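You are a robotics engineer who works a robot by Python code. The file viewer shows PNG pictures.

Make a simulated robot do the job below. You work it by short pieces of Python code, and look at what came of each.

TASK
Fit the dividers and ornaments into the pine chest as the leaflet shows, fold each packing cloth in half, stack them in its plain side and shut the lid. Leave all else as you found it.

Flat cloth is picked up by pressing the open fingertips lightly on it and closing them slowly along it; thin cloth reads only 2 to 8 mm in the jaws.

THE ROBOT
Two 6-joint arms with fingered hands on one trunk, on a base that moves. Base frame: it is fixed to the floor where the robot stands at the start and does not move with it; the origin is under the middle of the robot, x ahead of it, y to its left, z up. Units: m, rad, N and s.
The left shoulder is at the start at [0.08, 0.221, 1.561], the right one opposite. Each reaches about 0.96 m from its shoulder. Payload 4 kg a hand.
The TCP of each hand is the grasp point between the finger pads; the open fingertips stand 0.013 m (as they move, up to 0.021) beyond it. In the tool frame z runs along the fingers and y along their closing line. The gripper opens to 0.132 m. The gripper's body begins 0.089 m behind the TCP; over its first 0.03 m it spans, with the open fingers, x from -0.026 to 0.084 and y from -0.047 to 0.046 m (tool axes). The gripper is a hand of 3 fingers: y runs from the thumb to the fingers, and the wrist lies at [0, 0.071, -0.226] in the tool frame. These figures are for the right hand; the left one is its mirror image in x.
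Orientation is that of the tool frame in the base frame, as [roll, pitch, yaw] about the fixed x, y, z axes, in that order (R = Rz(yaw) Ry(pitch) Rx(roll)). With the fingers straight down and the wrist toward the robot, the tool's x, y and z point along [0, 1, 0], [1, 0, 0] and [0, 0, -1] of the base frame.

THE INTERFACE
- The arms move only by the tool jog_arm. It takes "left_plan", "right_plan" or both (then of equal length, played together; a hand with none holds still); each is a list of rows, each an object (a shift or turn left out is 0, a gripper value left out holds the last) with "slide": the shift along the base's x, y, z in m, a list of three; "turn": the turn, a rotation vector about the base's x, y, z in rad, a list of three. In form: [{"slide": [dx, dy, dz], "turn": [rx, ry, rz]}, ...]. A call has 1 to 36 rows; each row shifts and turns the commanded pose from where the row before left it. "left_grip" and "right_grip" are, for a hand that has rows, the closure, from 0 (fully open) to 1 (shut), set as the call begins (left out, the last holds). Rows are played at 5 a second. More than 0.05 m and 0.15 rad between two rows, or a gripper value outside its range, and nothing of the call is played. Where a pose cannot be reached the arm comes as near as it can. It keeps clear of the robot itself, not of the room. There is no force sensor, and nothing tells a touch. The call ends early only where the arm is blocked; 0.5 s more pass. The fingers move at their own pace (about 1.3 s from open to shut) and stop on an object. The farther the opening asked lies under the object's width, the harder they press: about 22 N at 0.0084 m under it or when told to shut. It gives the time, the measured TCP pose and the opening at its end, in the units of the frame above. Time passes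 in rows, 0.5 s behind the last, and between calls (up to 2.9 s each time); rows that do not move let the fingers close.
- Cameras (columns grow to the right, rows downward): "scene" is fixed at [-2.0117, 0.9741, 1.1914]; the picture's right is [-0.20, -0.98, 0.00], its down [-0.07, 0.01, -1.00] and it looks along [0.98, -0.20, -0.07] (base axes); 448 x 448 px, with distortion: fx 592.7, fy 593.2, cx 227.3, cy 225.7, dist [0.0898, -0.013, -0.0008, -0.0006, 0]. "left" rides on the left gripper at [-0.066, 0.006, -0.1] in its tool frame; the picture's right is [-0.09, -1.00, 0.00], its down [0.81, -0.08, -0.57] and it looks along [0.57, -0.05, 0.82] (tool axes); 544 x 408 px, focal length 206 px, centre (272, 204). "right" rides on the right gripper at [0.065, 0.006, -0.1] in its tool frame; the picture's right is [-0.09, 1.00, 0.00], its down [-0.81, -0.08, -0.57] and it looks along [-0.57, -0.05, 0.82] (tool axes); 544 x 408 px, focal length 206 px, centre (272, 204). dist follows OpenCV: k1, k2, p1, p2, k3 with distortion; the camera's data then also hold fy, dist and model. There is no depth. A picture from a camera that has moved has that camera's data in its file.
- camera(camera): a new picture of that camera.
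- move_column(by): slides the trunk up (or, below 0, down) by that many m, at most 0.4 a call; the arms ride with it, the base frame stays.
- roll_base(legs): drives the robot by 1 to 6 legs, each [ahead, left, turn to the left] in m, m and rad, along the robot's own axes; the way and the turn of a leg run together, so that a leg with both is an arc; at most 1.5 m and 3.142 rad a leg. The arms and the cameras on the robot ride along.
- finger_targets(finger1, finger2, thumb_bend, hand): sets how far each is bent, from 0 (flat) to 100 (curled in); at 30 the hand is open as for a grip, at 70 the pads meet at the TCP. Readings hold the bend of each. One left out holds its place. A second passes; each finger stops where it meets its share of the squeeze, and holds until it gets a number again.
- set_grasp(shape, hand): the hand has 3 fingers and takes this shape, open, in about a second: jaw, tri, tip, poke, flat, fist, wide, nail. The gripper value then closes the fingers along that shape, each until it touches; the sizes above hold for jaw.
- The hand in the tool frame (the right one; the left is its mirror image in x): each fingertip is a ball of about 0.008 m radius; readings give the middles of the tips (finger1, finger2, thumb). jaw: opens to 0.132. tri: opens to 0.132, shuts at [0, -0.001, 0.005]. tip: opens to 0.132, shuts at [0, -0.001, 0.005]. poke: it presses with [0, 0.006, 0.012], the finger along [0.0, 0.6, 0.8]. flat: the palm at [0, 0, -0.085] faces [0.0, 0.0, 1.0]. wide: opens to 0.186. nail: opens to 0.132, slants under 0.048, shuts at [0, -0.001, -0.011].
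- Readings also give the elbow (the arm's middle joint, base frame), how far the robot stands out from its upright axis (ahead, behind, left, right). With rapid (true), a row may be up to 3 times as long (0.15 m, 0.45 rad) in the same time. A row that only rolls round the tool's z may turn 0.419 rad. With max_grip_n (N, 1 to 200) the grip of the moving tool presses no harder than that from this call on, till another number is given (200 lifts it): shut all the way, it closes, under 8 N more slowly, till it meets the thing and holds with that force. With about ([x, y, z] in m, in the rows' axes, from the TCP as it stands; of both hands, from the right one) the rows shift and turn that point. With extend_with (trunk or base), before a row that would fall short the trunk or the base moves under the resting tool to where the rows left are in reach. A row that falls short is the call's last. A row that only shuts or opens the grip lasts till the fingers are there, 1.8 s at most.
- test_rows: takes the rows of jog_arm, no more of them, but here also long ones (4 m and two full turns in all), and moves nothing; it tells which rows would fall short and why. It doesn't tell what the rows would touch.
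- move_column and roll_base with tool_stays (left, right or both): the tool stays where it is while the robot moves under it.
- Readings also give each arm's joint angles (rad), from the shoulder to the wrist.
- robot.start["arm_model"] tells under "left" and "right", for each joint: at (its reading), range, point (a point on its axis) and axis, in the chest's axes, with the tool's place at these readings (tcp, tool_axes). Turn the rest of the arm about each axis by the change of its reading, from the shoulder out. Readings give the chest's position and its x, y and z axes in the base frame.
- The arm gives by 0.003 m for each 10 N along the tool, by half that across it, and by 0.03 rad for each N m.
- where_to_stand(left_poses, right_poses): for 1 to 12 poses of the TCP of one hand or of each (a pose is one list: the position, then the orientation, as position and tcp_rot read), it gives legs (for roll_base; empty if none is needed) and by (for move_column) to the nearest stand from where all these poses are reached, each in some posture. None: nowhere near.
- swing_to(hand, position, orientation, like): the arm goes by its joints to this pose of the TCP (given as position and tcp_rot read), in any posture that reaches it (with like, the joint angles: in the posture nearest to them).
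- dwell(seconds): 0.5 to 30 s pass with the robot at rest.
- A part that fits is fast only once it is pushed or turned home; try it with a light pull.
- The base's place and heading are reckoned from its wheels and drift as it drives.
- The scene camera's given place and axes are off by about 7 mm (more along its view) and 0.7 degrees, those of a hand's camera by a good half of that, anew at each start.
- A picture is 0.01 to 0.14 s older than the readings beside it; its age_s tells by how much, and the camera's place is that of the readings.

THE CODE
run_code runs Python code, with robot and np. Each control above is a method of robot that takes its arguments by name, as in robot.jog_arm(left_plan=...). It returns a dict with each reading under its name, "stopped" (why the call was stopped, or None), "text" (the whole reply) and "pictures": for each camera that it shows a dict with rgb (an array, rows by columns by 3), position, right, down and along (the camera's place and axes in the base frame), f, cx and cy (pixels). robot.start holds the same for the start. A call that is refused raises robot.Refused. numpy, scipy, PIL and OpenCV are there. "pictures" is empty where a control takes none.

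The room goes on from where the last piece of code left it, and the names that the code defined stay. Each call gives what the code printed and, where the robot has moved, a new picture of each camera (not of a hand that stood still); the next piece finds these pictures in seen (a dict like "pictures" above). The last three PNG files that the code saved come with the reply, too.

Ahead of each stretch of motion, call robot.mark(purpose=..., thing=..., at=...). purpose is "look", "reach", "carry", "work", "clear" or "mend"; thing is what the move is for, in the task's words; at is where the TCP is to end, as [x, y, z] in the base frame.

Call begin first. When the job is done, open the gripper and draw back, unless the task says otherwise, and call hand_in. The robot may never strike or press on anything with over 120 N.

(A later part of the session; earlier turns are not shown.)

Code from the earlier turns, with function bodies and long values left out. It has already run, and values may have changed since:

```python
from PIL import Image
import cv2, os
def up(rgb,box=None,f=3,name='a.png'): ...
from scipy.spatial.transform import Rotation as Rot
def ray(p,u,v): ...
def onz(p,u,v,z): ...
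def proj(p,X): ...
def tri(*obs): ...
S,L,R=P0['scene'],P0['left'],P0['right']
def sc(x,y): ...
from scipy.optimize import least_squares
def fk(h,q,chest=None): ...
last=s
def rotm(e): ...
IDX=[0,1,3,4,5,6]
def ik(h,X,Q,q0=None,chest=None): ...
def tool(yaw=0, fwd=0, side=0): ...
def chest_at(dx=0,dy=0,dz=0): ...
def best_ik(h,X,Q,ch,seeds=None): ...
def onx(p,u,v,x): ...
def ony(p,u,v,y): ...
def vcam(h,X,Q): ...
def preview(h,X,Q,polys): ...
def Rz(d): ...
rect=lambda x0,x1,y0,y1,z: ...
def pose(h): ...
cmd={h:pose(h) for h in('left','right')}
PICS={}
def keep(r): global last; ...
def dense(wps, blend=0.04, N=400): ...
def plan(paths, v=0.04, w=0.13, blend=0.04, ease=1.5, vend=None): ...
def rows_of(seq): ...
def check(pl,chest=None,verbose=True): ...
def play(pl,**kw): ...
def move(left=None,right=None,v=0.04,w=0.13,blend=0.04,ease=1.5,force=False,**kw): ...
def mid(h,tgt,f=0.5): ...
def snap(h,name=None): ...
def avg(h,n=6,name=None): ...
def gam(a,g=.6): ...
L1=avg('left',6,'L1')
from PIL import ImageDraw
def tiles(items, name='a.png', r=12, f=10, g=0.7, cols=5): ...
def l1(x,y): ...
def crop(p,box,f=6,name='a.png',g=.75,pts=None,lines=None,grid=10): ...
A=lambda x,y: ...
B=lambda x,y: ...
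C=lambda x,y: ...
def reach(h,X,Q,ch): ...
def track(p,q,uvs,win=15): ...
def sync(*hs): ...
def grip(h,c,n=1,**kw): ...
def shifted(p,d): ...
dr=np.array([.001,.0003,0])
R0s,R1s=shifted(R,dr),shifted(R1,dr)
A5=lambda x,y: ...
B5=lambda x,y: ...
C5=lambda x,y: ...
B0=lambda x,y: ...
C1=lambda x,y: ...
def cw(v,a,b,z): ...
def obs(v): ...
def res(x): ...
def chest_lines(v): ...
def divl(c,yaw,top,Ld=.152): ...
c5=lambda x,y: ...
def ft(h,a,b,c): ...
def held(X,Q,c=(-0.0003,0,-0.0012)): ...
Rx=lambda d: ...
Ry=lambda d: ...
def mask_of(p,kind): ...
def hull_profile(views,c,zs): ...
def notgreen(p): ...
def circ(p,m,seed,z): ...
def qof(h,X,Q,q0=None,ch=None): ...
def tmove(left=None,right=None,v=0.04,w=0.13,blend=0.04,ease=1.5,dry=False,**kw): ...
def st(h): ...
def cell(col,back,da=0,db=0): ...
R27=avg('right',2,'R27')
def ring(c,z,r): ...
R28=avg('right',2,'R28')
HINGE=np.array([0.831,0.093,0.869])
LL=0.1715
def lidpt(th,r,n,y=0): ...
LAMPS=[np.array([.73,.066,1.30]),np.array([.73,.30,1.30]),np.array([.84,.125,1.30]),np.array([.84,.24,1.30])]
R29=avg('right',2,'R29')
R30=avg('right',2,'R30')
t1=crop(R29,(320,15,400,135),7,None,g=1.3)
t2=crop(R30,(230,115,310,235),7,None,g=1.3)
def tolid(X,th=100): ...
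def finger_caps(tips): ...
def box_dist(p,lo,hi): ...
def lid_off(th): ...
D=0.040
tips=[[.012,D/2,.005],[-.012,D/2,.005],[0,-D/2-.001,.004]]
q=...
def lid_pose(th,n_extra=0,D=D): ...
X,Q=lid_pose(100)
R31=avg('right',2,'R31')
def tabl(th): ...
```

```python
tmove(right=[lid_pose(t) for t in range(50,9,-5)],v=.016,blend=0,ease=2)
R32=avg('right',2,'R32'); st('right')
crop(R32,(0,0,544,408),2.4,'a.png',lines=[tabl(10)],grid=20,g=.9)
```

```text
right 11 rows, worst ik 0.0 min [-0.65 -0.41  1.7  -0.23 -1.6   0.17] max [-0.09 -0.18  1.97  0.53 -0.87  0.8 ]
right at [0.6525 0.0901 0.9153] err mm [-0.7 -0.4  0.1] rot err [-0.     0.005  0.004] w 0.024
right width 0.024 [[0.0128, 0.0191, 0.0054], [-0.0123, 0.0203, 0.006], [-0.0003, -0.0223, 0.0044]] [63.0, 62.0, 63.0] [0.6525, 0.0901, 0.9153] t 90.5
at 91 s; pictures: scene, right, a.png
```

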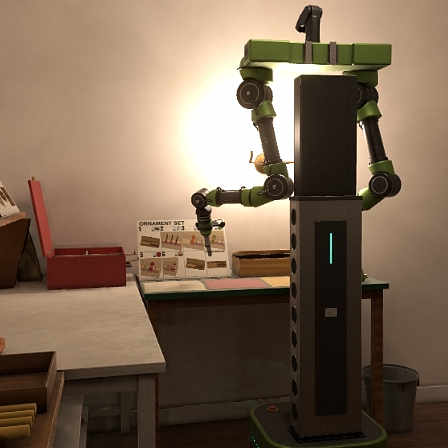

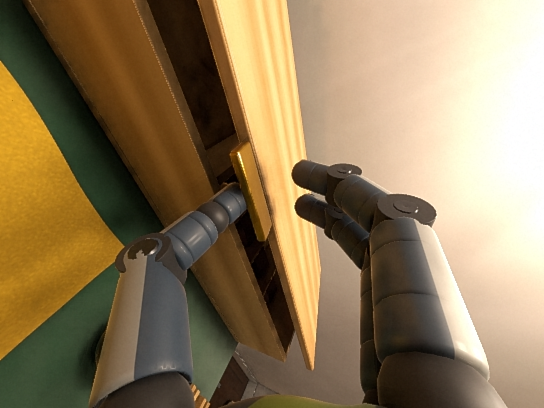

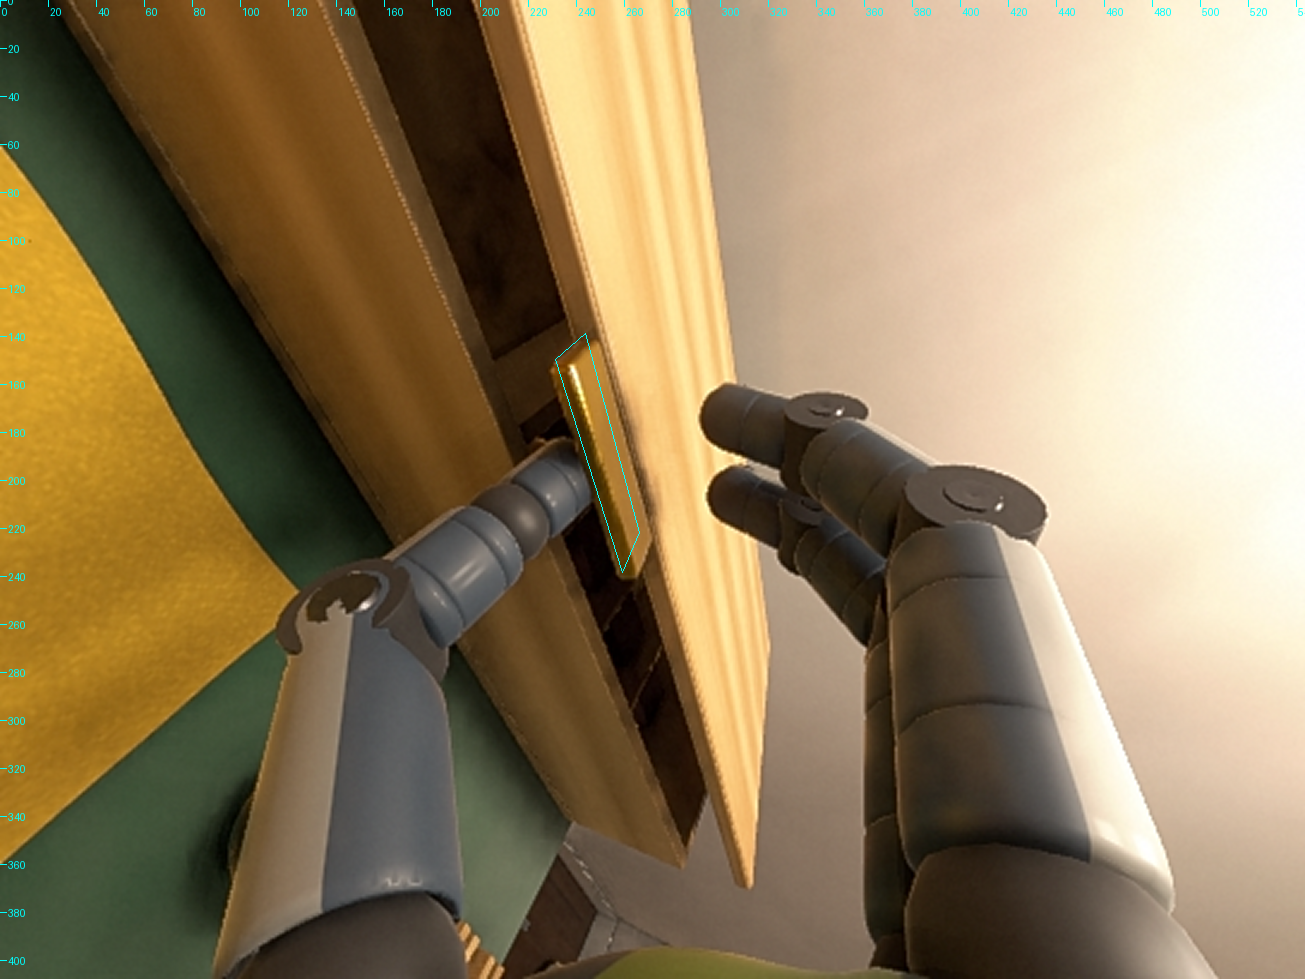

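```python
Xa,Qa=lid_pose(0)
tmove(right=[(lid_pose(5)[0]+[-.001,0,0],lid_pose(5)[1]),(Xa+[-.0015,0,-.006],Qa)],v=[.012,.007],blend=0,ease=1)
R33=avg('right',2,'R33')
crop(R33,(140,80,400,330),3.5,'b.png',lines=[tabl(0)],grid=20,g=.8)
crop(R31,(180,25,340,280),4.5,'a.png',g=.9)
BK={}
for nm,uv,z in(('apple2',(214.8,45.5),.838),('pumpkin',(249.8,121.3),.841),('apple1',(279,170),.838),('pear',(301.5,220),.849),('acorn',(315.5,255.5),.849)):
    BK[nm]=onz(R31,*uv,z); print(nm,BK[nm])
print('table back',onz(R31,330/2.4*2.4,281,.779),onz(R31,196,2,.779))
```

```text
right 6 rows, worst ik 0.0 min [-0.73 -0.4   1.51 -0.42 -0.87  0.8 ] max [-0.65 -0.36  1.69 -0.23 -0.74  1.01]
right at [0.648  0.0916 0.8786] err mm [-0.4  0.4  0.6] rot err [0.005 0.001 0.003] w 0.0236
apple2 [0.8882 0.3035 0.838 ]
pumpkin [0.8836 0.1787 0.841 ]
apple1 [0.8976 0.0864 0.838 ]
pear [ 0.8864 -0.0089  0.849 ]
acorn [ 0.8804 -0.0792  0.849 ]
table back [ 0.9406 -0.1997  0.779 ] [0.9377 0.4237 0.779 ]
at 92 s; pictures: scene, right, b.png, a.png
```

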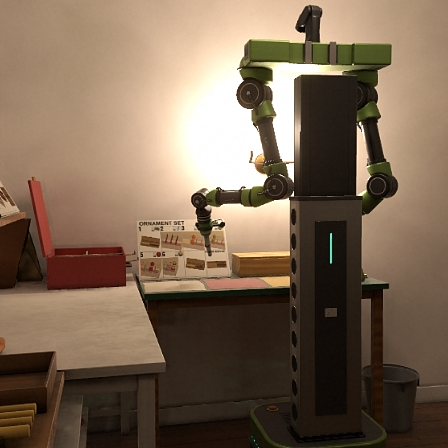

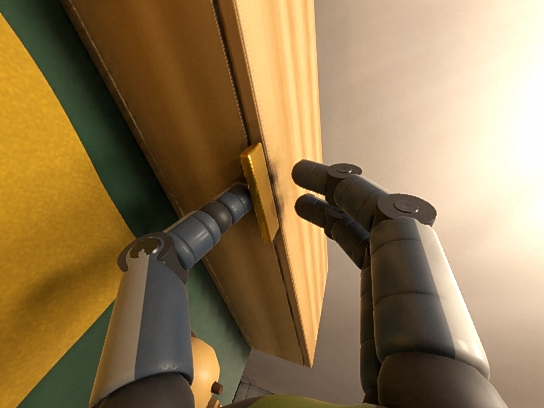

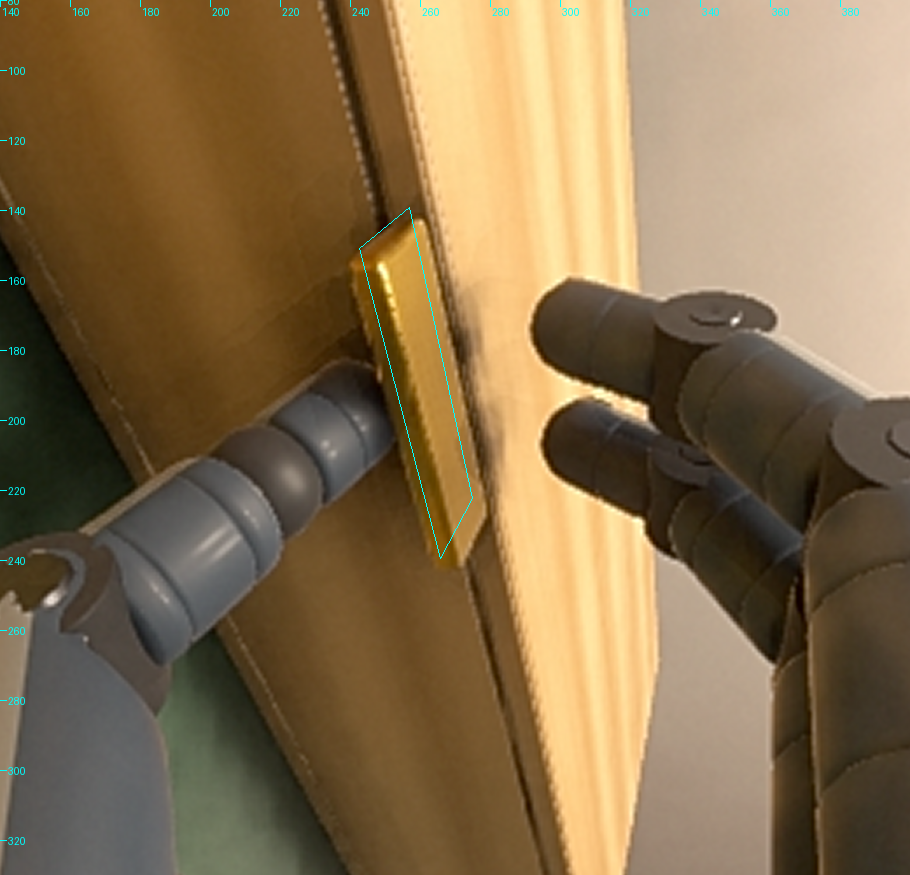

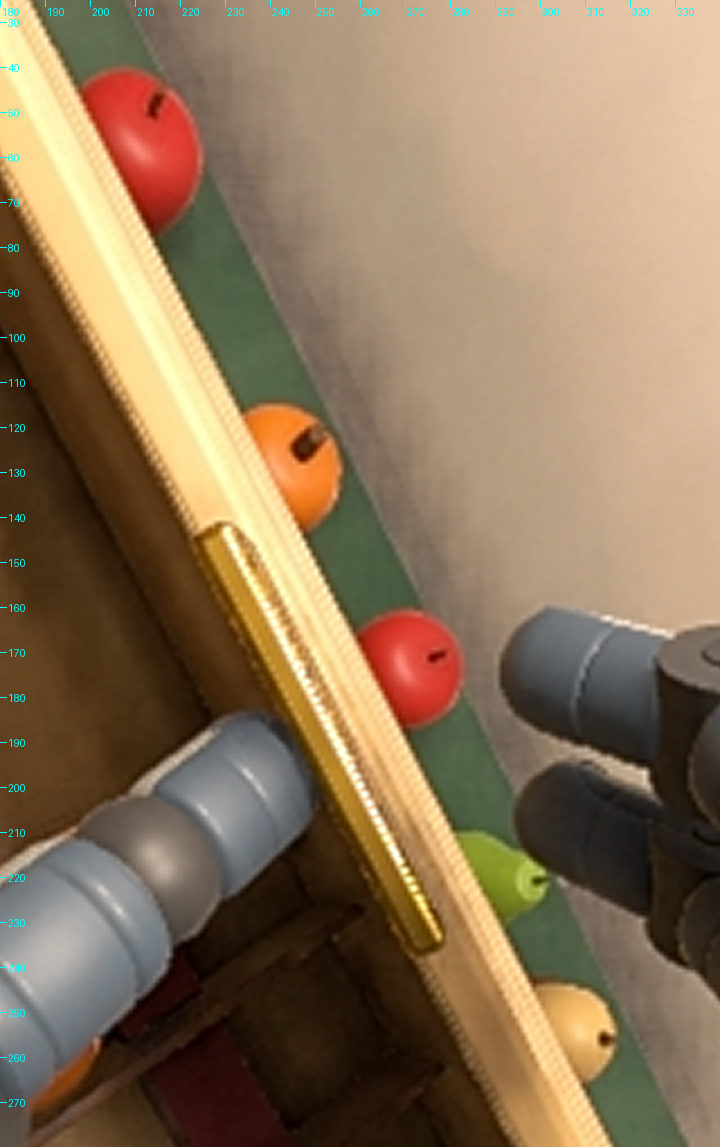

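```python
def pearmask(p):
    a=p['rgb'].astype(float); r,g,b=a[...,0],a[...,1],a[...,2]; return (g>b*1.9)&(r>b*1.5)&(g>r*.98)
zs=np.arange(.78,.85,.004)
for z,r in zip(zs,hull_profile([(p,pearmask(p)) for p in(R27,R28,R0s)],[.4225,-.109],zs)): print(round(z,3),np.array(r))
t1=crop(R27,(220,295,270,350),10,None); t2=crop(R28,(212,332,262,394),8.87,None); Image.fromarray(np.hstack([np.array(t1)[:549],np.array(t2)[:549]])).save('a.png')
for dz in(-.13,-.16,-.19):
    ch=chest_at(.231,.167,dz); print('dz',dz)
    for h,X,yw,ln in(('right',[.88,-.079,.83],95,0),('right',[.886,-.009,.83],100,0),('right',[.896,.086,.82],105,0),('right',[.896,.086,.94],110,0),('left',[.887,.302,.82],-100,0),('left',[.887,.302,.94],-105,0),('left',[.8836,.16,.822],-110,0),('left',[.8836,.16,.822],-110,8),('left',[.8836,.16,.94],-115,0),
        ('right',[.624,-.125,.83],95,0),('right',[.624,-.125,.94],100,0),('right',[.475,-.06,.83],110,0),('right',[.475,-.06,.94],130,0),('right',[.445,.01,.82],130,0),('right',[.512,.015,.82],120,0),('right',[.512,.015,.94],140,0),('left',[.445,.01,.82],-150,0),('left',[.445,.01,.94],-180,0),('left',[.512,.015,.82],-140,0)):
        print('  ',h,yw,ln,reach(h,X,tool(yw,ln),ch))
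```

```text
0.78 [0.0067 0.0046 0.0124]
0.784 [0.0139 0.0139 0.0151]
0.788 [0.0196 0.019  0.0187]
0.792 [0.0214 0.0217 0.0214]
0.796 [0.0232 0.0226 0.0241]
0.8 [0.0229 0.0235 0.0247]
0.804 [0.0235 0.0232 0.025 ]
0.808 [0.022  0.0226 0.0238]
0.812 [0.0205 0.0205 0.0223]
0.816 [0.0187 0.0184 0.0202]
0.82 [0.0172 0.0163 0.0181]
0.824 [0.0145 0.0145 0.016 ]
0.828 [0.013  0.0136 0.0148]
0.832 [0.0121 0.0124 0.0142]
0.836 [0.0103 0.0115 0.013 ]
0.84 [0.0082 0.0091 0.0121]
0.844 [0.0037 0.0067 0.0118]
0.848 [0.001  0.001  0.0115]
dz -0.13
   right 95 0 [ 0.88  -0.079  0.83 ] q=[-0.08  0.55  0.91 -0.7  -1.48 -1.5 ] e=0.000
   right 100 0 [ 0.886 -0.009  0.83 ] q=[-0.2   0.59  0.84 -0.7  -1.48 -1.46] e=0.000
   right 105 0 [0.896 0.086 0.82 ] q=[-0.35  0.79  0.44 -0.71 -1.37 -1.28] e=0.000
   right 110 0 [0.896 0.086 0.94 ] q=[-0.35  0.63  1.08 -0.7  -1.69 -1.66] e=0.000
   left -100 0 [0.887 0.302 0.82 ] q=[-0.27  0.65  0.69  2.44  1.46  1.79] e=0.000
   left -105 0 [0.887 0.302 0.94 ] q=[-0.27  0.57  1.19  2.43  1.72  1.45] e=0.000
   left -110 0 [0.884 0.16  0.822] q=[-0.49  0.91  0.21  2.43  1.31  1.97] e=0.008
   left -110 8 [0.884 0.16  0.822] q=[-0.52  0.73  0.55  2.37  1.38  1.98] e=0.000
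   left -115 0 [0.884 0.16  0.94 ] q=[-0.49  0.7   0.96  2.44  1.68  1.55] e=0.000
   right 95 0 [ 0.624 -0.125  0.83 ] q=[ 0.   -0.2   1.88 -0.7  -1.6  -1.71] e=0.000
   right 100 0 [ 0.624 -0.125  0.94 ] q=[ 0.01 -0.17  2.18 -0.71 -1.79 -1.99] e=0.000
   right 110 0 [ 0.475 -0.06   0.83 ] q=[-0.41 -0.63  2.16 -0.7  -1.59 -1.5 ] e=0.000
   right 130 0 [ 0.475 -0.06   0.94 ] q=[-0.39 -0.71  2.52 -0.66 -1.56 -1.96] e=0.000
   right 130 0 [0.445 0.01  0.82 ] q=[-0.93 -0.64  2.14 -0.68 -1.67 -1.35] e=0.000
   right 120 0 [0.512 0.015 0.82 ] q=[-0.67 -0.46  2.05 -0.69 -1.68 -1.47] e=0.000
   right 140 0 [0.512 0.015 0.94 ] q=[-0.66 -0.51  2.43 -0.69 -1.71 -1.95] e=0.000
   left -150 0 [0.445 0.01  0.82 ] q=[-1.4   0.1   1.53  2.47  1.84  1.81] e=0.000
   left -180 0 [0.445 0.01  0.94 ] q=[-0.44 -0.66  2.24  0.57 -0.71  3.  ] e=0.285
   left -140 0 [0.512 0.015 0.82 ] q=[-1.24  0.17  1.45  2.47  1.84  1.83] e=0.000
dz -0.16
   right 95 0 [ 0.88  -0.079  0.83 ] q=[-0.08  0.53  1.03 -0.7  -1.56 -1.57] e=0.000
   right 100 0 [ 0.886 -0.009  0.83 ] q=[-0.2   0.56  0.97 -0.7  -1.56 -1.53] e=0.000
   right 105 0 [0.896 0.086 0.82 ] q=[-0.35  0.71  0.69 -0.7  -1.5  -1.39] e=0.000
   right 110 0 [0.896 0.086 0.94 ] q=[-0.35  0.64  1.16 -0.71 -1.75 -1.72] e=0.000
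   left -100 0 [0.887 0.302 0.82 ] q=[-0.27  0.61  0.85  2.45  1.56  1.71] e=0.000
   left -105 0 [0.887 0.302 0.94 ] q=[-0.27  0.58  1.26  2.42  1.79  1.4 ] e=0.000
   left -110 0 [0.884 0.16  0.822] q=[-0.49  0.83  0.45  2.45  1.45  1.86] e=0.000
   left -110 8 [0.884 0.16  0.822] q=[-0.52  0.67  0.75  2.38  1.48  1.88] e=0.000
   left -115 0 [0.884 0.16  0.94 ] q=[-0.49  0.71  1.04  2.43  1.75  1.5 ] e=0.000
   right 95 0 [ 0.624 -0.125  0.83 ] q=[ 0.   -0.2   1.96 -0.7  -1.66 -1.77] e=0.000
   right 100 0 [ 0.624 -0.125  0.94 ] q=[ 0.01 -0.14  2.24 -0.72 -1.87 -2.05] e=0.000
   right 110 0 [ 0.475 -0.06   0.83 ] q=[-0.41 -0.64  2.25 -0.7  -1.65 -1.56] e=0.000
   right 130 0 [ 0.475 -0.06   0.94 ] q=[-0.4  -0.67  2.57 -0.67 -1.65 -2.01] e=0.010
   right 130 0 [0.445 0.01  0.82 ] q=[-0.93 -0.65  2.23 -0.68 -1.73 -1.4 ] e=0.000
   right 120 0 [0.512 0.015 0.82 ] q=[-0.67 -0.47  2.14 -0.7  -1.74 -1.52] e=0.000
   right 140 0 [0.512 0.015 0.94 ] q=[-0.66 -0.48  2.5  -0.7  -1.79 -2.02] e=0.000
   left -150 0 [0.445 0.01  0.82 ] q=[-1.4   0.1   1.62  2.45  1.91  1.75] e=0.000
   left -180 0 [0.445 0.01  0.94 ] q=[-0.39 -0.71  2.35  0.57 -0.77  3.  ] e=0.289
   left -140 0 [0.512 0.015 0.82 ] q=[-1.24  0.16  1.54  2.46  1.91  1.77] e=0.000
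dz -0.19
   right 95 0 [ 0.88  -0.079  0.83 ] q=[-0.08  0.52  1.13 -0.7  -1.63 -1.63] e=0.000
   right 100 0 [ 0.886 -0.009  0.83 ] q=[-0.2   0.55  1.07 -0.7  -1.63 -1.59] e=0.000
   right 105 0 [0.896 0.086 0.82 ] q=[-0.35  0.67  0.84 -0.69 -1.59 -1.47] e=0.000
   right 110 0 [0.896 0.086 0.94 ] q=[-0.35  0.66  1.22 -0.72 -1.81 -1.77] e=0.000
   left -100 0 [0.887 0.302 0.82 ] q=[-0.27  0.59  0.98  2.45  1.63  1.64] e=0.000
   left -105 0 [0.887 0.302 0.94 ] q=[-0.27  0.6   1.32  2.41  1.84  1.35] e=0.000
   left -110 0 [0.884 0.16  0.822] q=[-0.49  0.76  0.68  2.45  1.57  1.76] e=0.000
   left -110 8 [0.884 0.16  0.822] q=[-0.52  0.64  0.89  2.39  1.56  1.81] e=0.000
   left -115 0 [0.884 0.16  0.94 ] q=[-0.49  0.72  1.11  2.42  1.81  1.45] e=0.000
   right 95 0 [ 0.624 -0.125  0.83 ] q=[ 0.   -0.19  2.04 -0.71 -1.73 -1.82] e=0.000
   right 100 0 [ 0.624 -0.125  0.94 ] q=[ 0.01 -0.11  2.3  -0.74 -1.92 -2.12] e=0.004
   right 110 0 [ 0.475 -0.06   0.83 ] q=[-0.41 -0.64  2.34 -0.7  -1.71 -1.61] e=0.000
   right 130 0 [ 0.475 -0.06   0.94 ] q=[-0.42 -0.58  2.57 -0.7  -1.75 -2.06] e=0.033
   right 130 0 [0.445 0.01  0.82 ] q=[-0.93 -0.65  2.32 -0.69 -1.8  -1.45] e=0.000
   right 120 0 [0.512 0.015 0.82 ] q=[-0.67 -0.46  2.22 -0.71 -1.81 -1.58] e=0.000
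   right 140 0 [0.512 0.015 0.94 ] q=[-0.66 -0.43  2.57 -0.72 -1.87 -2.09] e=0.001
   left -150 0 [0.445 0.01  0.82 ] q=[-1.39  0.09  1.7   2.44  1.92  1.69] e=0.015
   left -180 0 [0.445 0.01  0.94 ] q=[-0.34 -0.76  2.46  0.57 -0.82  3.  ] e=0.294
   left -140 0 [0.512 0.015 0.82 ] q=[-1.22  0.15  1.62  2.44  1.92  1.71] e=0.014
at 92 s; pictures: a.png
```

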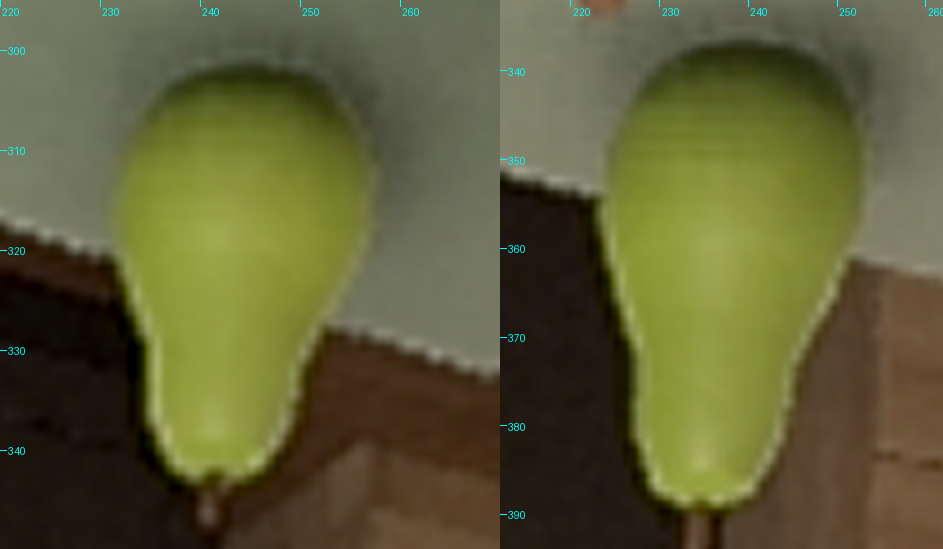

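```python
sync(); X0,Q0=cmd['right']; XL,QL=cmd['left']
robot.mark(purpose='reach',thing='acorn behind the chest',at=[0.88,-0.079,0.829])
tlf=([0.78,0.31,0.95],tool(-100))
tmove(right=[(X0+[-.028,0,.002],Q0),([.615,.075,.94],tool(12,55,0)),([.70,-.02,.955],tool(60,20)),([.79,-.077,.945],tool(95))],
      left=[mid('left',([.6,.45,.97],tool(-45,42)),.15),([.61,.45,.97],tool(-45,40)),([.69,.36,.96],tool(-75,18)),tlf],v=[.015,.03,.035,.035],blend=[.012,.04,.04],right_grip=1-0.056/0.1318,left_grip=1-0.062/0.1318)
r=keep(robot.move_column(by=-0.16,tool_stays='both')); print(r['text']); sync()
R34=avg('right',2,'R34'); L34=avg('left',2,'L34')
crop(R34,(130,40,544,300),3,'a.png',pts=list(BK.values()),grid=20); crop(L34,(60,40,544,330),2.7,'b.png',pts=list(BK.values()),grid=20)
```

```text
left 21 rows, worst ik 0.0 min [-0.31 -0.52  1.31 -0.69 -1.75 -1.47] max [ 0.93  0.27  2.08  0.29 -1.3  -0.64]
right 21 rows, worst ik 0.0 min [-0.82 -0.44  1.31 -0.7  -1.83 -1.56] max [-0.1   0.26  1.91 -0.27 -0.73  1.09]
left hand would fall short: row 4, 5, 6, 7 (row 4: the arm would meet the robot's body; short by 0.014 m and 0.122 rad; another posture of the arm reaches the last pose; with extend_with the robot looks for a place from which the rows are in reach)
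left fingertips at the last pose, as now bent (base frame): [[0.756, 0.24, 0.944], [0.779, 0.236, 0.944], [0.793, 0.385, 0.945]]
right fingertips at the last pose, as now bent (base frame): [[0.776, -0.06, 0.94], [0.8, -0.056, 0.939], [0.792, -0.097, 0.941]]
Traceback (most recent call last):
  File "code65", line 5, in <module>
    tmove(right=[(X0+[-.028,0,.002],Q0),([.615,.075,.94],tool(12,55,0)),([.70,-.02,.955],tool(60,20)),([.79,-.077,.945],tool(95))],
    ~~~~~^^^^^^^^^^^^^^^^^^^^^^^^^^^^^^^^^^^^^^^^^^^^^^^^^^^^^^^^^^^^^^^^^^^^^^^^^^^^^^^^^^^^^^^^^^^^^^^^^^^^^^^^^^^^^^^^^^^^^^^^^^
  File "code48", line 7, in tmove
    print(t['text']); raise Exception('rows fall short')
                      ^^^^^^^^^^^^^^^^^^^^^^^^^^^^^^^^^^
Exception: rows fall short
at 92 s; pictures: scene
```

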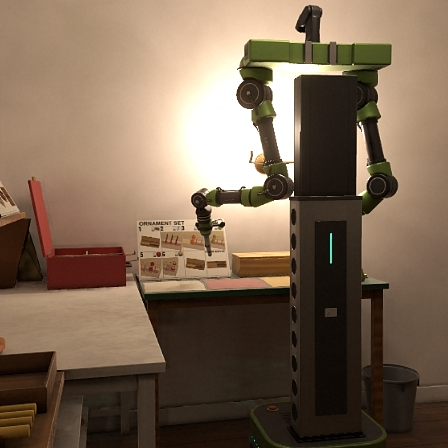

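```python
tmove(right=[(X0+[-.028,0,.002],Q0),([.615,.075,.94],tool(12,55,0)),([.70,-.02,.955],tool(60,20)),([.79,-.077,.945],tool(95))],
      left=[([.605,.51,.97],Rz(-22)@tool(-6,48)),([.645,.44,.965],tool(-48,28)),([.71,.35,.96],tool(-78,14)),tlf],v=[.015,.03,.035,.035],blend=[.012,.04,.04],right_grip=1-0.056/0.1318,left_grip=1-0.062/0.1318)
r=keep(robot.move_column(by=-0.16,tool_stays='both')); print(r['text']); sync()
R34=avg('right',2,'R34'); L34=avg('left',2,'L34')
crop(R34,(130,40,544,300),3,'a.png',pts=list(BK.values()),grid=20); crop(L34,(60,40,544,330),2.7,'b.png',pts=list(BK.values()),grid=20)
```

```text
left 22 rows, worst ik 0.0 min [-0.31 -0.39  1.31 -0.69 -1.77 -1.47] max [ 0.93  0.27  2.03  0.29 -1.48 -0.78]
right 22 rows, worst ik 0.0 min [-0.82 -0.44  1.31 -0.7  -1.83 -1.56] max [-0.1   0.26  1.9  -0.27 -0.73  1.08]
left at [0.7806 0.3112 0.949 ] err mm [ 0.6  1.2 -1. ] rot err [-0.006  0.001  0.002] w 0.0613
right at [ 0.79   -0.0783  0.9447] err mm [ 0.  -1.3 -0.3] rot err [ 0.002 -0.002  0.005] w 0.0556
clock: 100.8
left_position: [0.7807, 0.3113, 0.9497]
left_tcp_rot: [3.136, 0.0, -0.173]
left_grip_width: 0.0613
left_shape: jaw
left_bend: [51.0, 51.0, 51.0]
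left_fingertips: [[-0.0122, 0.0384, 0.0045], [0.0117, 0.039, 0.0048], [0.0001, -0.039, 0.0043]]
left_joint angles: [-0.312, 0.307, 0.0, 1.733, -0.775, -2.009, -1.784]
left_elbow: [0.459, 0.342, 1.057]
right_position: [0.7903, -0.0784, 0.9452]
right_tcp_rot: [3.14, 0.002, -3.049]
right_grip_width: 0.0556
right_shape: jaw
right_bend: [53.0, 53.0, 53.0]
right_fingertips: [[0.0119, 0.0363, 0.005], [-0.0113, 0.0349, 0.005], [-0.0004, -0.0361, 0.0032]]
right_joint angles: [-0.099, 0.288, 0.0, 1.744, -0.752, -1.92, -1.873]
right_elbow: [0.459, -0.04, 1.054]
trunk travel left (down, up): [-0.653, 0.187]
robot x, y, heading: [0.2337, 0.1662, -0.0]
stands out: [0.6, 0.29, 0.31, 0.32]
chest position: [0.2403, 0.1669, 1.4025]
chest axes: [[1.0, -0.0007, -0.0028], [0.0007, 1.0, 0.0002], [0.0028, -0.0002, 1.0]]
at 101 s; pictures: scene, right, left, a.png, b.png
```

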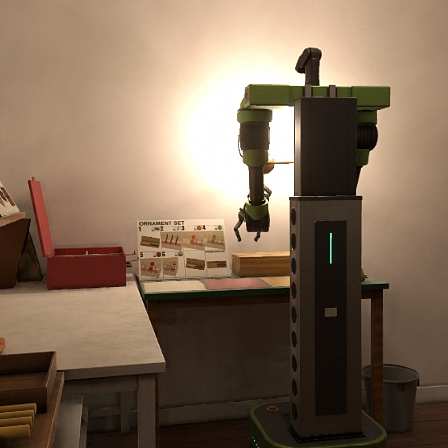

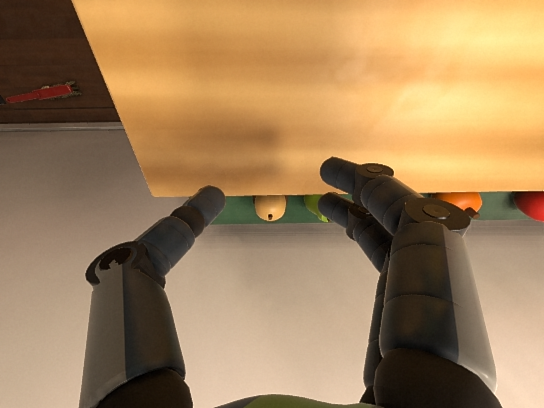

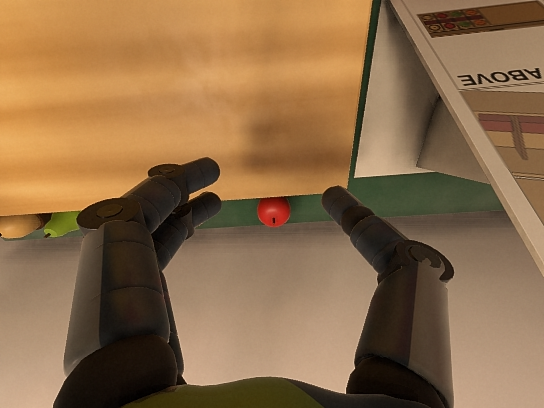

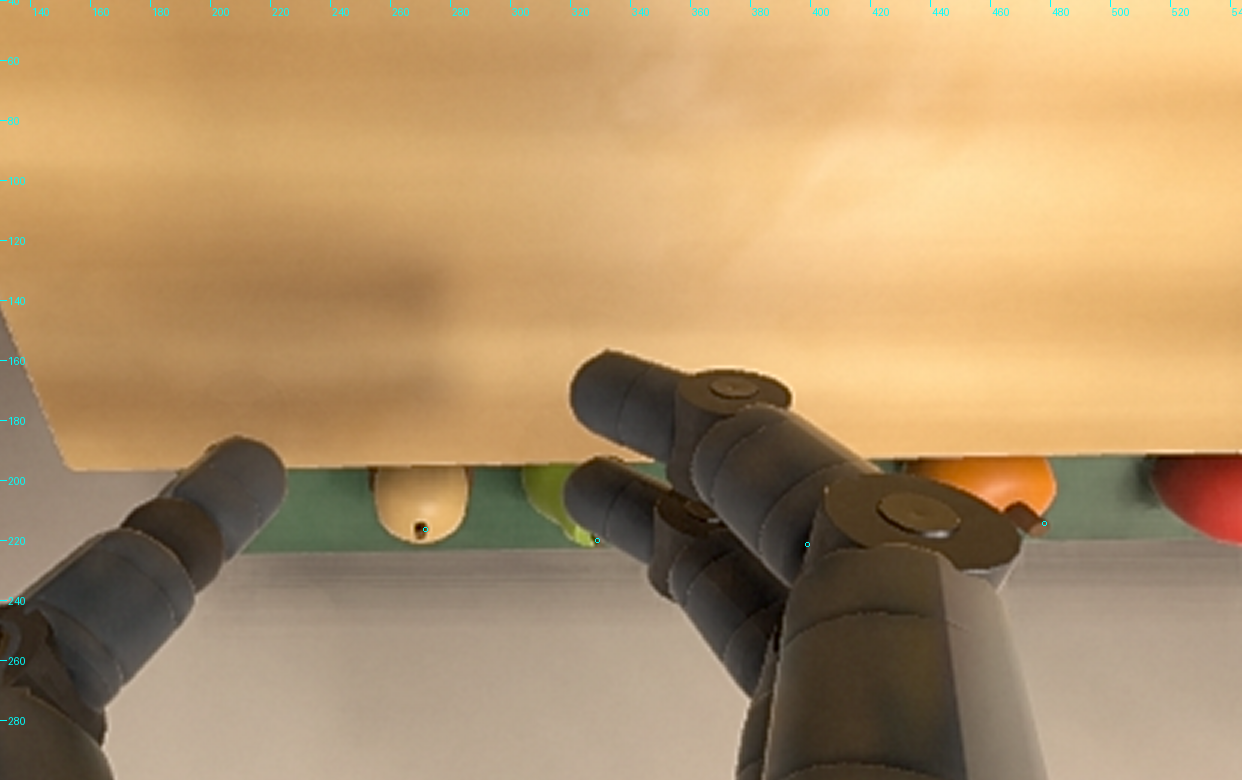

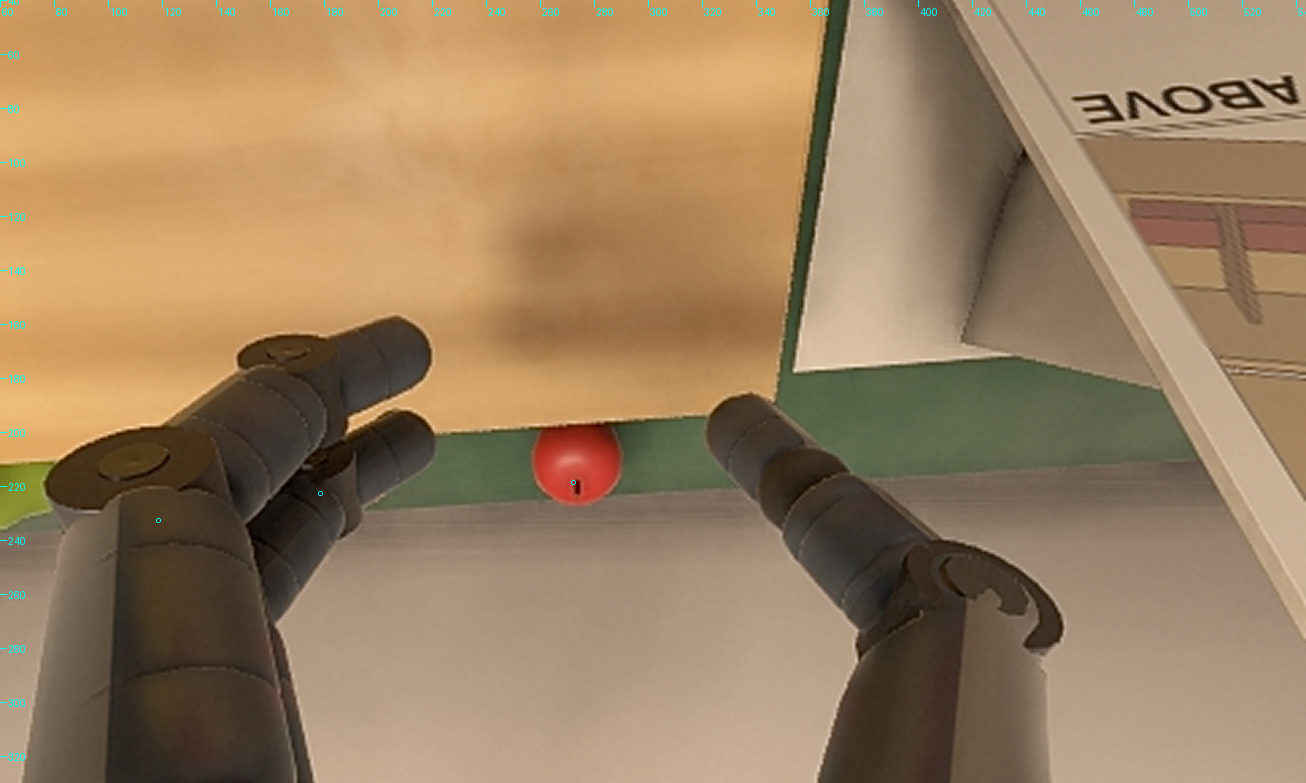

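```python
X,e=tri((R31,315.5,255.5),(R34,130+420/3,40+534/3)); print('acorn',X,e); BK['acorn']=onz(R34,130+420/3,40+534/3,.849); print(BK['acorn'])
print('pumpkin',tri((R31,249.8,121.3),(R34,130+1040/3,40+526/3)), 'apple2',tri((R31,214.8,45.5),(L34,60+578/2.7,40+493/2.7)))
def pre(pl,h,X,Q,decay=5):
    # first row jumps by a small turn/shift that fades out again over the next rows (to leave a joint limit at once)
    seq=pl[h]
    for i in range(1,len(seq)):
        k=max(0,1-(i-1)/decay); seq[i]=(seq[i][0]+k*np.array(X),Rot.from_rotvec(k*np.array(Q)).as_matrix()@seq[i][1])
def tplay(pl,**kw):
    check(pl)
    t=robot.test_rows(**{h+'_plan':rows_of(sq)[:36] for h,sq in pl.items()})
    if 'fall short' in t['text']:
        print(t['text']); raise Exception('rows fall short')
    return play(pl,**kw)
pl=plan(dict(right=[([.881,-.080,.925],tool(95)),([.881,-.080,.885],tool(95))],left=[([.888,.303,.92],tool(-110)),([.888,.303,.875],tool(-110))]),v=.025,blend=.03)
pre(pl,'left',[.008,0,-.008],[0,-.03,-.08])
tplay(pl)
R35=avg('right',2,'R35'); L35=avg('left',2,'L35')
t1=crop(R35,(170,90,400,250),3,None,pts=list(BK.values()),grid=20); t2=crop(L35,(170,90,400,250),3,None,pts=list(BK.values()),grid=20); Image.fromarray(np.hstack([t1,t2])).save('a.png')
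```

```text
acorn [ 0.8836 -0.0813  0.8465] [[0.5, -0.2], [0.0, -0.8]]
[ 0.8828 -0.0813  0.849 ]
pumpkin (array([0.8857, 0.1793, 0.8393]), [[0.3, -0.2], [0.0, -0.5]]) apple2 (array([0.8916, 0.3049, 0.8379]), [[1.4, -1.0], [-0.3, -2.0]])
right 8 rows, worst ik 0.0 min [-0.1   0.3   1.21 -0.75 -1.91 -1.87] max [-0.08  0.52  1.72 -0.7  -1.68 -1.68]
left 8 rows, worst ik 0.0229 min [-0.31  0.29  1.14 -0.75 -1.92 -1.81] max [-0.27  0.54  1.71 -0.7  -1.6  -1.7 ]
right at [ 0.8811 -0.0795  0.8843] err mm [ 0.1  0.5 -0.7] rot err [-0.001 -0.    -0.002] w 0.0556
left at [0.8877 0.3025 0.8743] err mm [-0.3 -0.5 -0.7] rot err [ 0.002  0.001 -0.002] w 0.0613
at 103 s; pictures: scene, right, left, a.png
```

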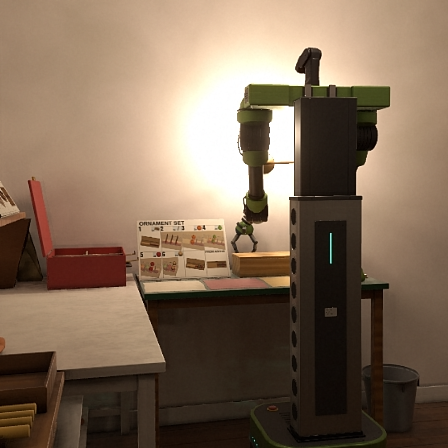

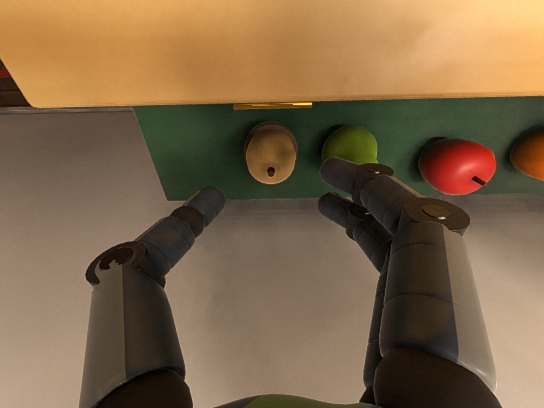

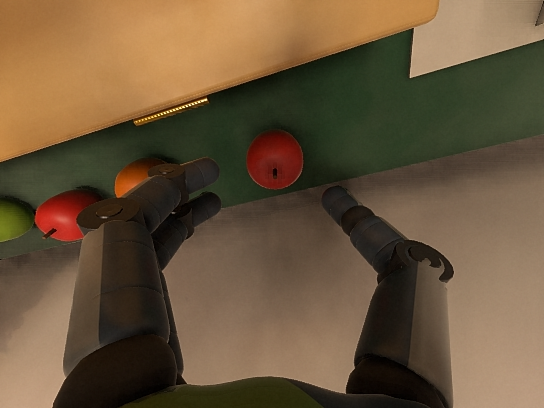

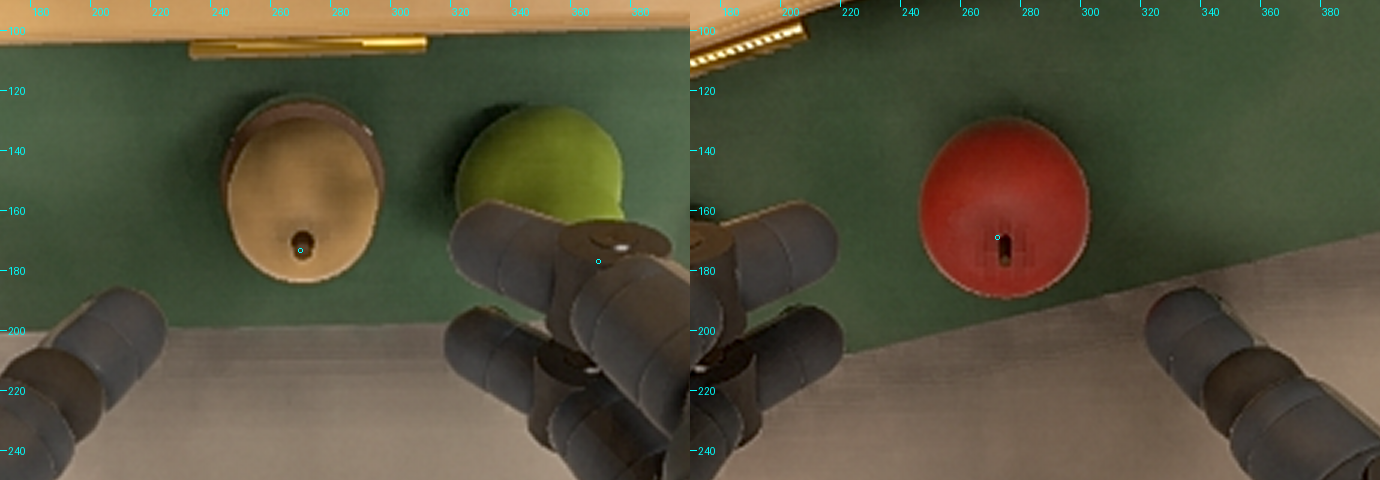

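```python
def balls(p,h,t,box,f,tips=None):
    d=ImageDraw.Draw(t); X,Q=pose(h)
    for c in (tips or last[h+'_fingertips']):
        c=X+Q@np.array(c); dirs=np.random.randn(800,3); dirs/=np.linalg.norm(dirs,axis=1)[:,None]
        hull=cv2.convexHull(proj(p,c+.008*dirs).astype(np.float32))[:,0]
        d.line([((u-box[0])*f,(v-box[1])*f) for u,v in np.r_[hull,hull[:1]]],fill=(255,0,255))
    return t
bx=(170,140,370,240)
t1=balls(L35,'left',crop(L35,bx,6,None,g=.55),bx,6); t2=balls(R35,'right',crop(R35,bx,6,None,g=.55),bx,6); Image.fromarray(np.vstack([t1,t2])).save('a.png')
tiles([(L35,275,177.5,'ap2'),(L34,274,222.5,'ap2'),(R31,214.8,45.5,'ap2'),(L35,44,236.5,'ap1'),(R35,484,183,'ap1'),(R31,279,170,'ap1'),(L35,411,77,'standcorner'),(L34,353.7,177.7,'standcorner'),(L35,134,124,'hinge'),(L35,208,101,'hinge')],'b.png',r=10,f=12)
```

```text
at 103 s; pictures: a.png, b.png
```

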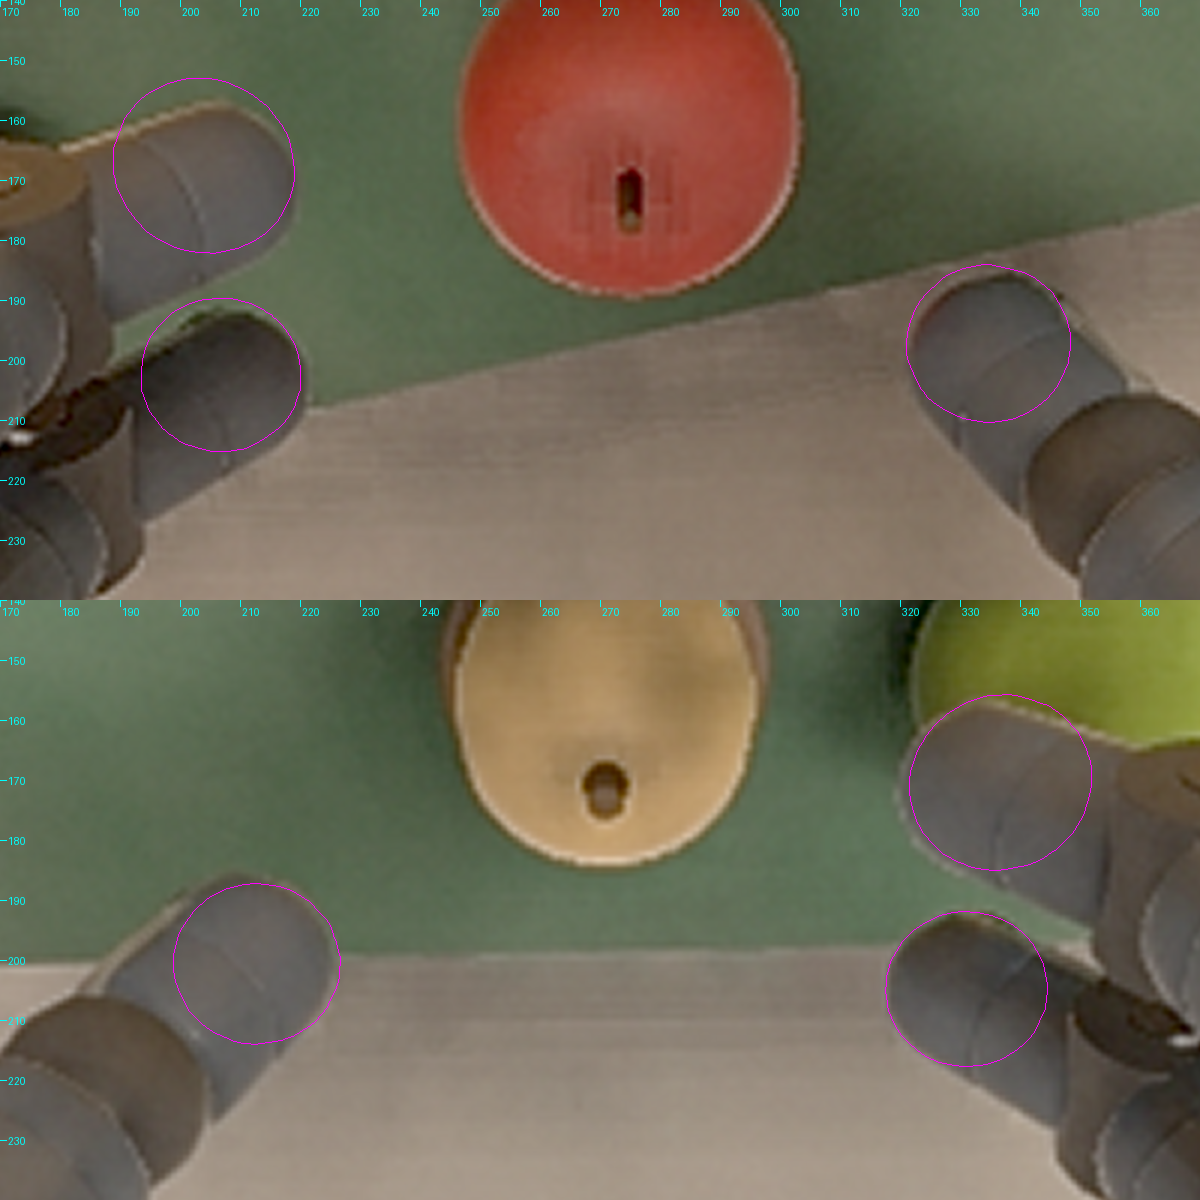

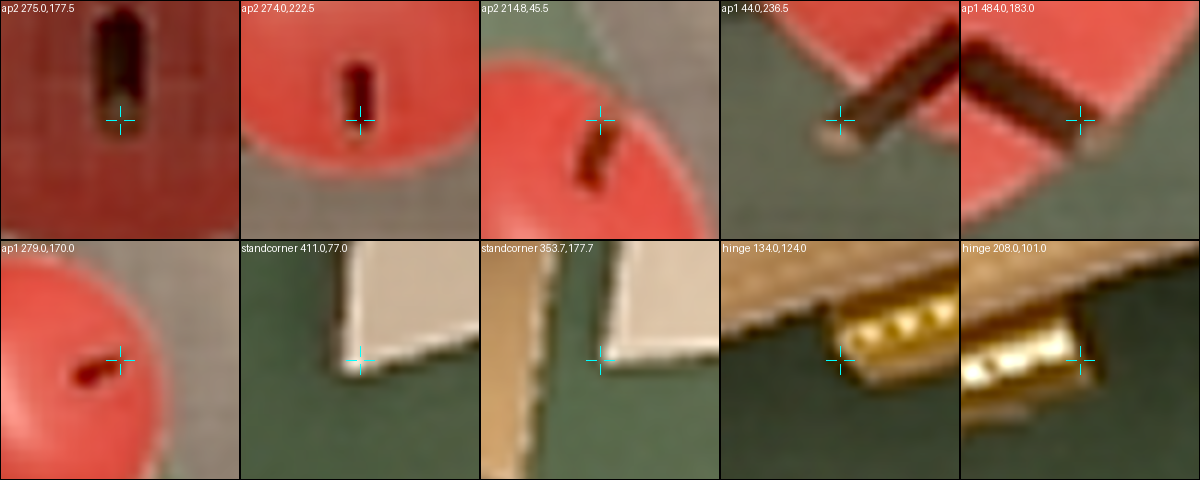

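```python
def fixL(p,x=None):
    x=LCAL if x is None else x
    q=dict(p); B=np.array([p['right'],p['down'],p['along']]).T
    B2=B@Rot.from_rotvec(x[3:]).as_matrix(); q['position']=np.array(p['position'])+B@x[:3]; q['right'],q['down'],q['along']=B2.T; return q
L0s,L1s=shifted(L,dr),shifted(L1,dr)
tr_=[[(L35,275,177),(L34,274,223.5),(R31,215.3,45)],[(L35,44,237.8),(R35,485.5,184.8),(R31,279,169.8)],[(L35,409.8,78.2),(L34,353.8,178.2)],
     [(L0s,357,253.5),(L1s,*l1(1159,681))],[(L0s,261,215),(L1s,*l1(967,468)),(R30,127.5,52.3)],[(L0s,163.5,274.5),(L1s,*l1(961,93))],[(L0s,407.5,192.5),(R1s,1308/2.5,442/2.5),(R29,60/2.4,215/2.4)]]
isL=lambda p:any(p is k for k in(L35,L34,L0s,L1s))
XL,QL=pose('left'); tipw=np.array([XL+QL@np.array(t) for t in last['left_fingertips']]); tuv=proj(L35,tipw)+[[.5,3.5],[.8,2],[.3,2]]
def resL(x):
    r=list((proj(fixL(L35,x),tipw)-tuv).ravel())
    for t in tr_:
        o=[(fixL(p,x) if isL(p) else p,u,v) for p,u,v in t]; X,_=tri(*o)
        for p,u,v in o: r+=list(proj(p,X)[0]-[u,v])
    return np.r_[r,x[:3]/.003,x[3:]/.007]
f=least_squares(resL,np.zeros(6),loss='soft_l1',x_scale=.003); LCAL=f.x; print(LCAL,np.abs(resL(np.zeros(6))[:-6]).mean(),np.abs(resL(LCAL)[:-6]).mean())
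for t in tr_: print(tri(*[(fixL(p) if isL(p) else p,u,v) for p,u,v in t]))
_avg=avg
def avg(h,n=2,name=None):
    p=_avg(h,n,name)
    if h=='left':
        p=fixL(p)
        if name: PICS[name]=p
    return p
L35c=fixL(L35)
print('acorn',tri((R31,315.5,255.5),(R34,270,218),(R35,271,174)))
def redmask(p):
    a=p['rgb'].astype(float); return (a[...,0]>a[...,1]*1.55)&(a[...,0]>a[...,2]*1.5)
a2=tri((L35c,275,177),(fixL(L34),274,223.5),(R31,215.3,45))[0]; a1=tri((R35,485.5,184.8),(R31,279,169.8),(L35c,44,237.8))[0]
zs=np.arange(.78,.84,.005)
for z,r,r2 in zip(zs,hull_profile([(L35c,redmask(L35c))],a2,zs),hull_profile([(R35,redmask(R35))],a1,zs)): print(round(z,3),r,r2)
```

```text
[ 0.0004  0.0007 -0.0028  0.0165 -0.0012  0.0024] 1.200467155970642 0.6086484062107855
(array([0.8918, 0.305 , 0.8372]), [[0.3, -1.3], [-0.1, -0.4], [0.9, -0.3]])
(array([0.8966, 0.0874, 0.8408]), [[-0.5, 0.5], [-0.9, -1.5], [0.3, -0.5]])
(array([0.861 , 0.4245, 0.7842]), [[-1.1, -0.1], [0.5, 0.3]])
(array([0.6595, 0.3777, 0.8654]), [[-1.1, 0.3], [1.2, -1.7]])
(array([0.8245, 0.3775, 0.8667]), [[0.3, 0.2], [0.4, -0.8], [0.6, -0.9]])
(array([0.8599, 0.3764, 1.0364]), [[0.8, -0.8], [-0.9, 0.3]])
(array([0.6212, 0.2961, 0.7826]), [[0.6, -0.1], [0.1, -0.1], [0.7, -0.4]])
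acorn (array([ 0.884 , -0.0812,  0.8464]), [[0.6, -0.4], [0.1, -0.6], [-0.4, -0.7]])
0.78 [np.float64(0.019)] [np.float64(0.0094)]
0.785 [np.float64(0.0202)] [np.float64(0.013)]
0.79 [np.float64(0.0214)] [np.float64(0.0166)]
0.795 [np.float64(0.0226)] [np.float64(0.019)]
0.8 [np.float64(0.0238)] [np.float64(0.0214)]
0.805 [np.float64(0.0244)] [np.float64(0.0226)]
0.81 [np.float64(0.0247)] [np.float64(0.0235)]
0.815 [np.float64(0.0238)] [np.float64(0.0235)]
0.82 [np.float64(0.022)] [np.float64(0.0226)]
0.825 [np.float64(0.0193)] [np.float64(0.0202)]
0.83 [np.float64(0.0163)] [np.float64(0.016)]
0.835 [np.float64(0.0139)] [np.float64(0.0091)]
at 103 s; pictures: none, as the robot has not moved
```

```python
sync()
tmove(right=[([.8835,-.081,.829],tool(95))],left=[([.891,.305,.820],tool(-110))],v=.016)
keep(robot.jog_arm(right_plan=[{}],left_plan=[{}],right_grip=1.0,left_grip=1.0,max_grip_n=10)); st('right'); st('left')
R36=avg('right',2,'R36'); L36=avg('left',2,'L36')
t1=crop(R36,(170,110,380,270),3.3,None); t2=crop(L36,(170,110,380,270),3.3,None); Image.fromarray(np.hstack([t1,t2])).save('a.png')
sync(); XL=cmd['left'][0]
path=[(np.r_[XL[:2],.937],tool(-112)),([.64,.27,.937],tool(-155)),([.48,.14,.88],tool(-192)),([.42,.015,.86],tool(-200)),([.42,.015,XL[2]+.0005],tool(-200))]
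pl=tmove(left=path,v=[.025,.035,.035,.03,.01],blend=[.02,.05,.05,.015],dry=True)
```

```text
left 5 rows, worst ik 0.0 min [-0.27  0.54  0.94 -0.7  -1.6  -1.7 ] max [-0.26  0.56  1.14 -0.7  -1.47 -1.59]
right 5 rows, worst ik 0.0 min [-0.08  0.52  1.02 -0.7  -1.68 -1.67] max [-0.08  0.53  1.21 -0.7  -1.55 -1.57]
left at [0.891  0.3052 0.8196] err mm [ 0.   0.2 -0.4] rot err [ 0.001 -0.001 -0.002] w 0.0613
right at [ 0.8834 -0.0811  0.8284] err mm [-0.1 -0.1 -0.6] rot err [-0.    -0.002 -0.002] w 0.0556
right width 0.0339 [[0.0117, 0.0249, 0.0042], [-0.0121, 0.0249, 0.0053], [0.0002, -0.0257, 0.0044]] [60.0, 60.0, 60.0] [0.8827, -0.081, 0.829] t 106.8
left width 0.0414 [[-0.012, 0.0293, 0.0052], [0.0113, 0.0291, 0.0047], [-0.0001, -0.0278, 0.0029]] [57.0, 58.0, 58.0] [0.8913, 0.305, 0.8195] t 106.8
left 28 rows, worst ik 0.0 min [-1.46 -0.33  0.94 -0.7  -1.71 -2.34] max [-0.26  0.56  2.27 -0.55 -1.42 -1.59]
at 107 s; pictures: scene, right, left, a.png
```

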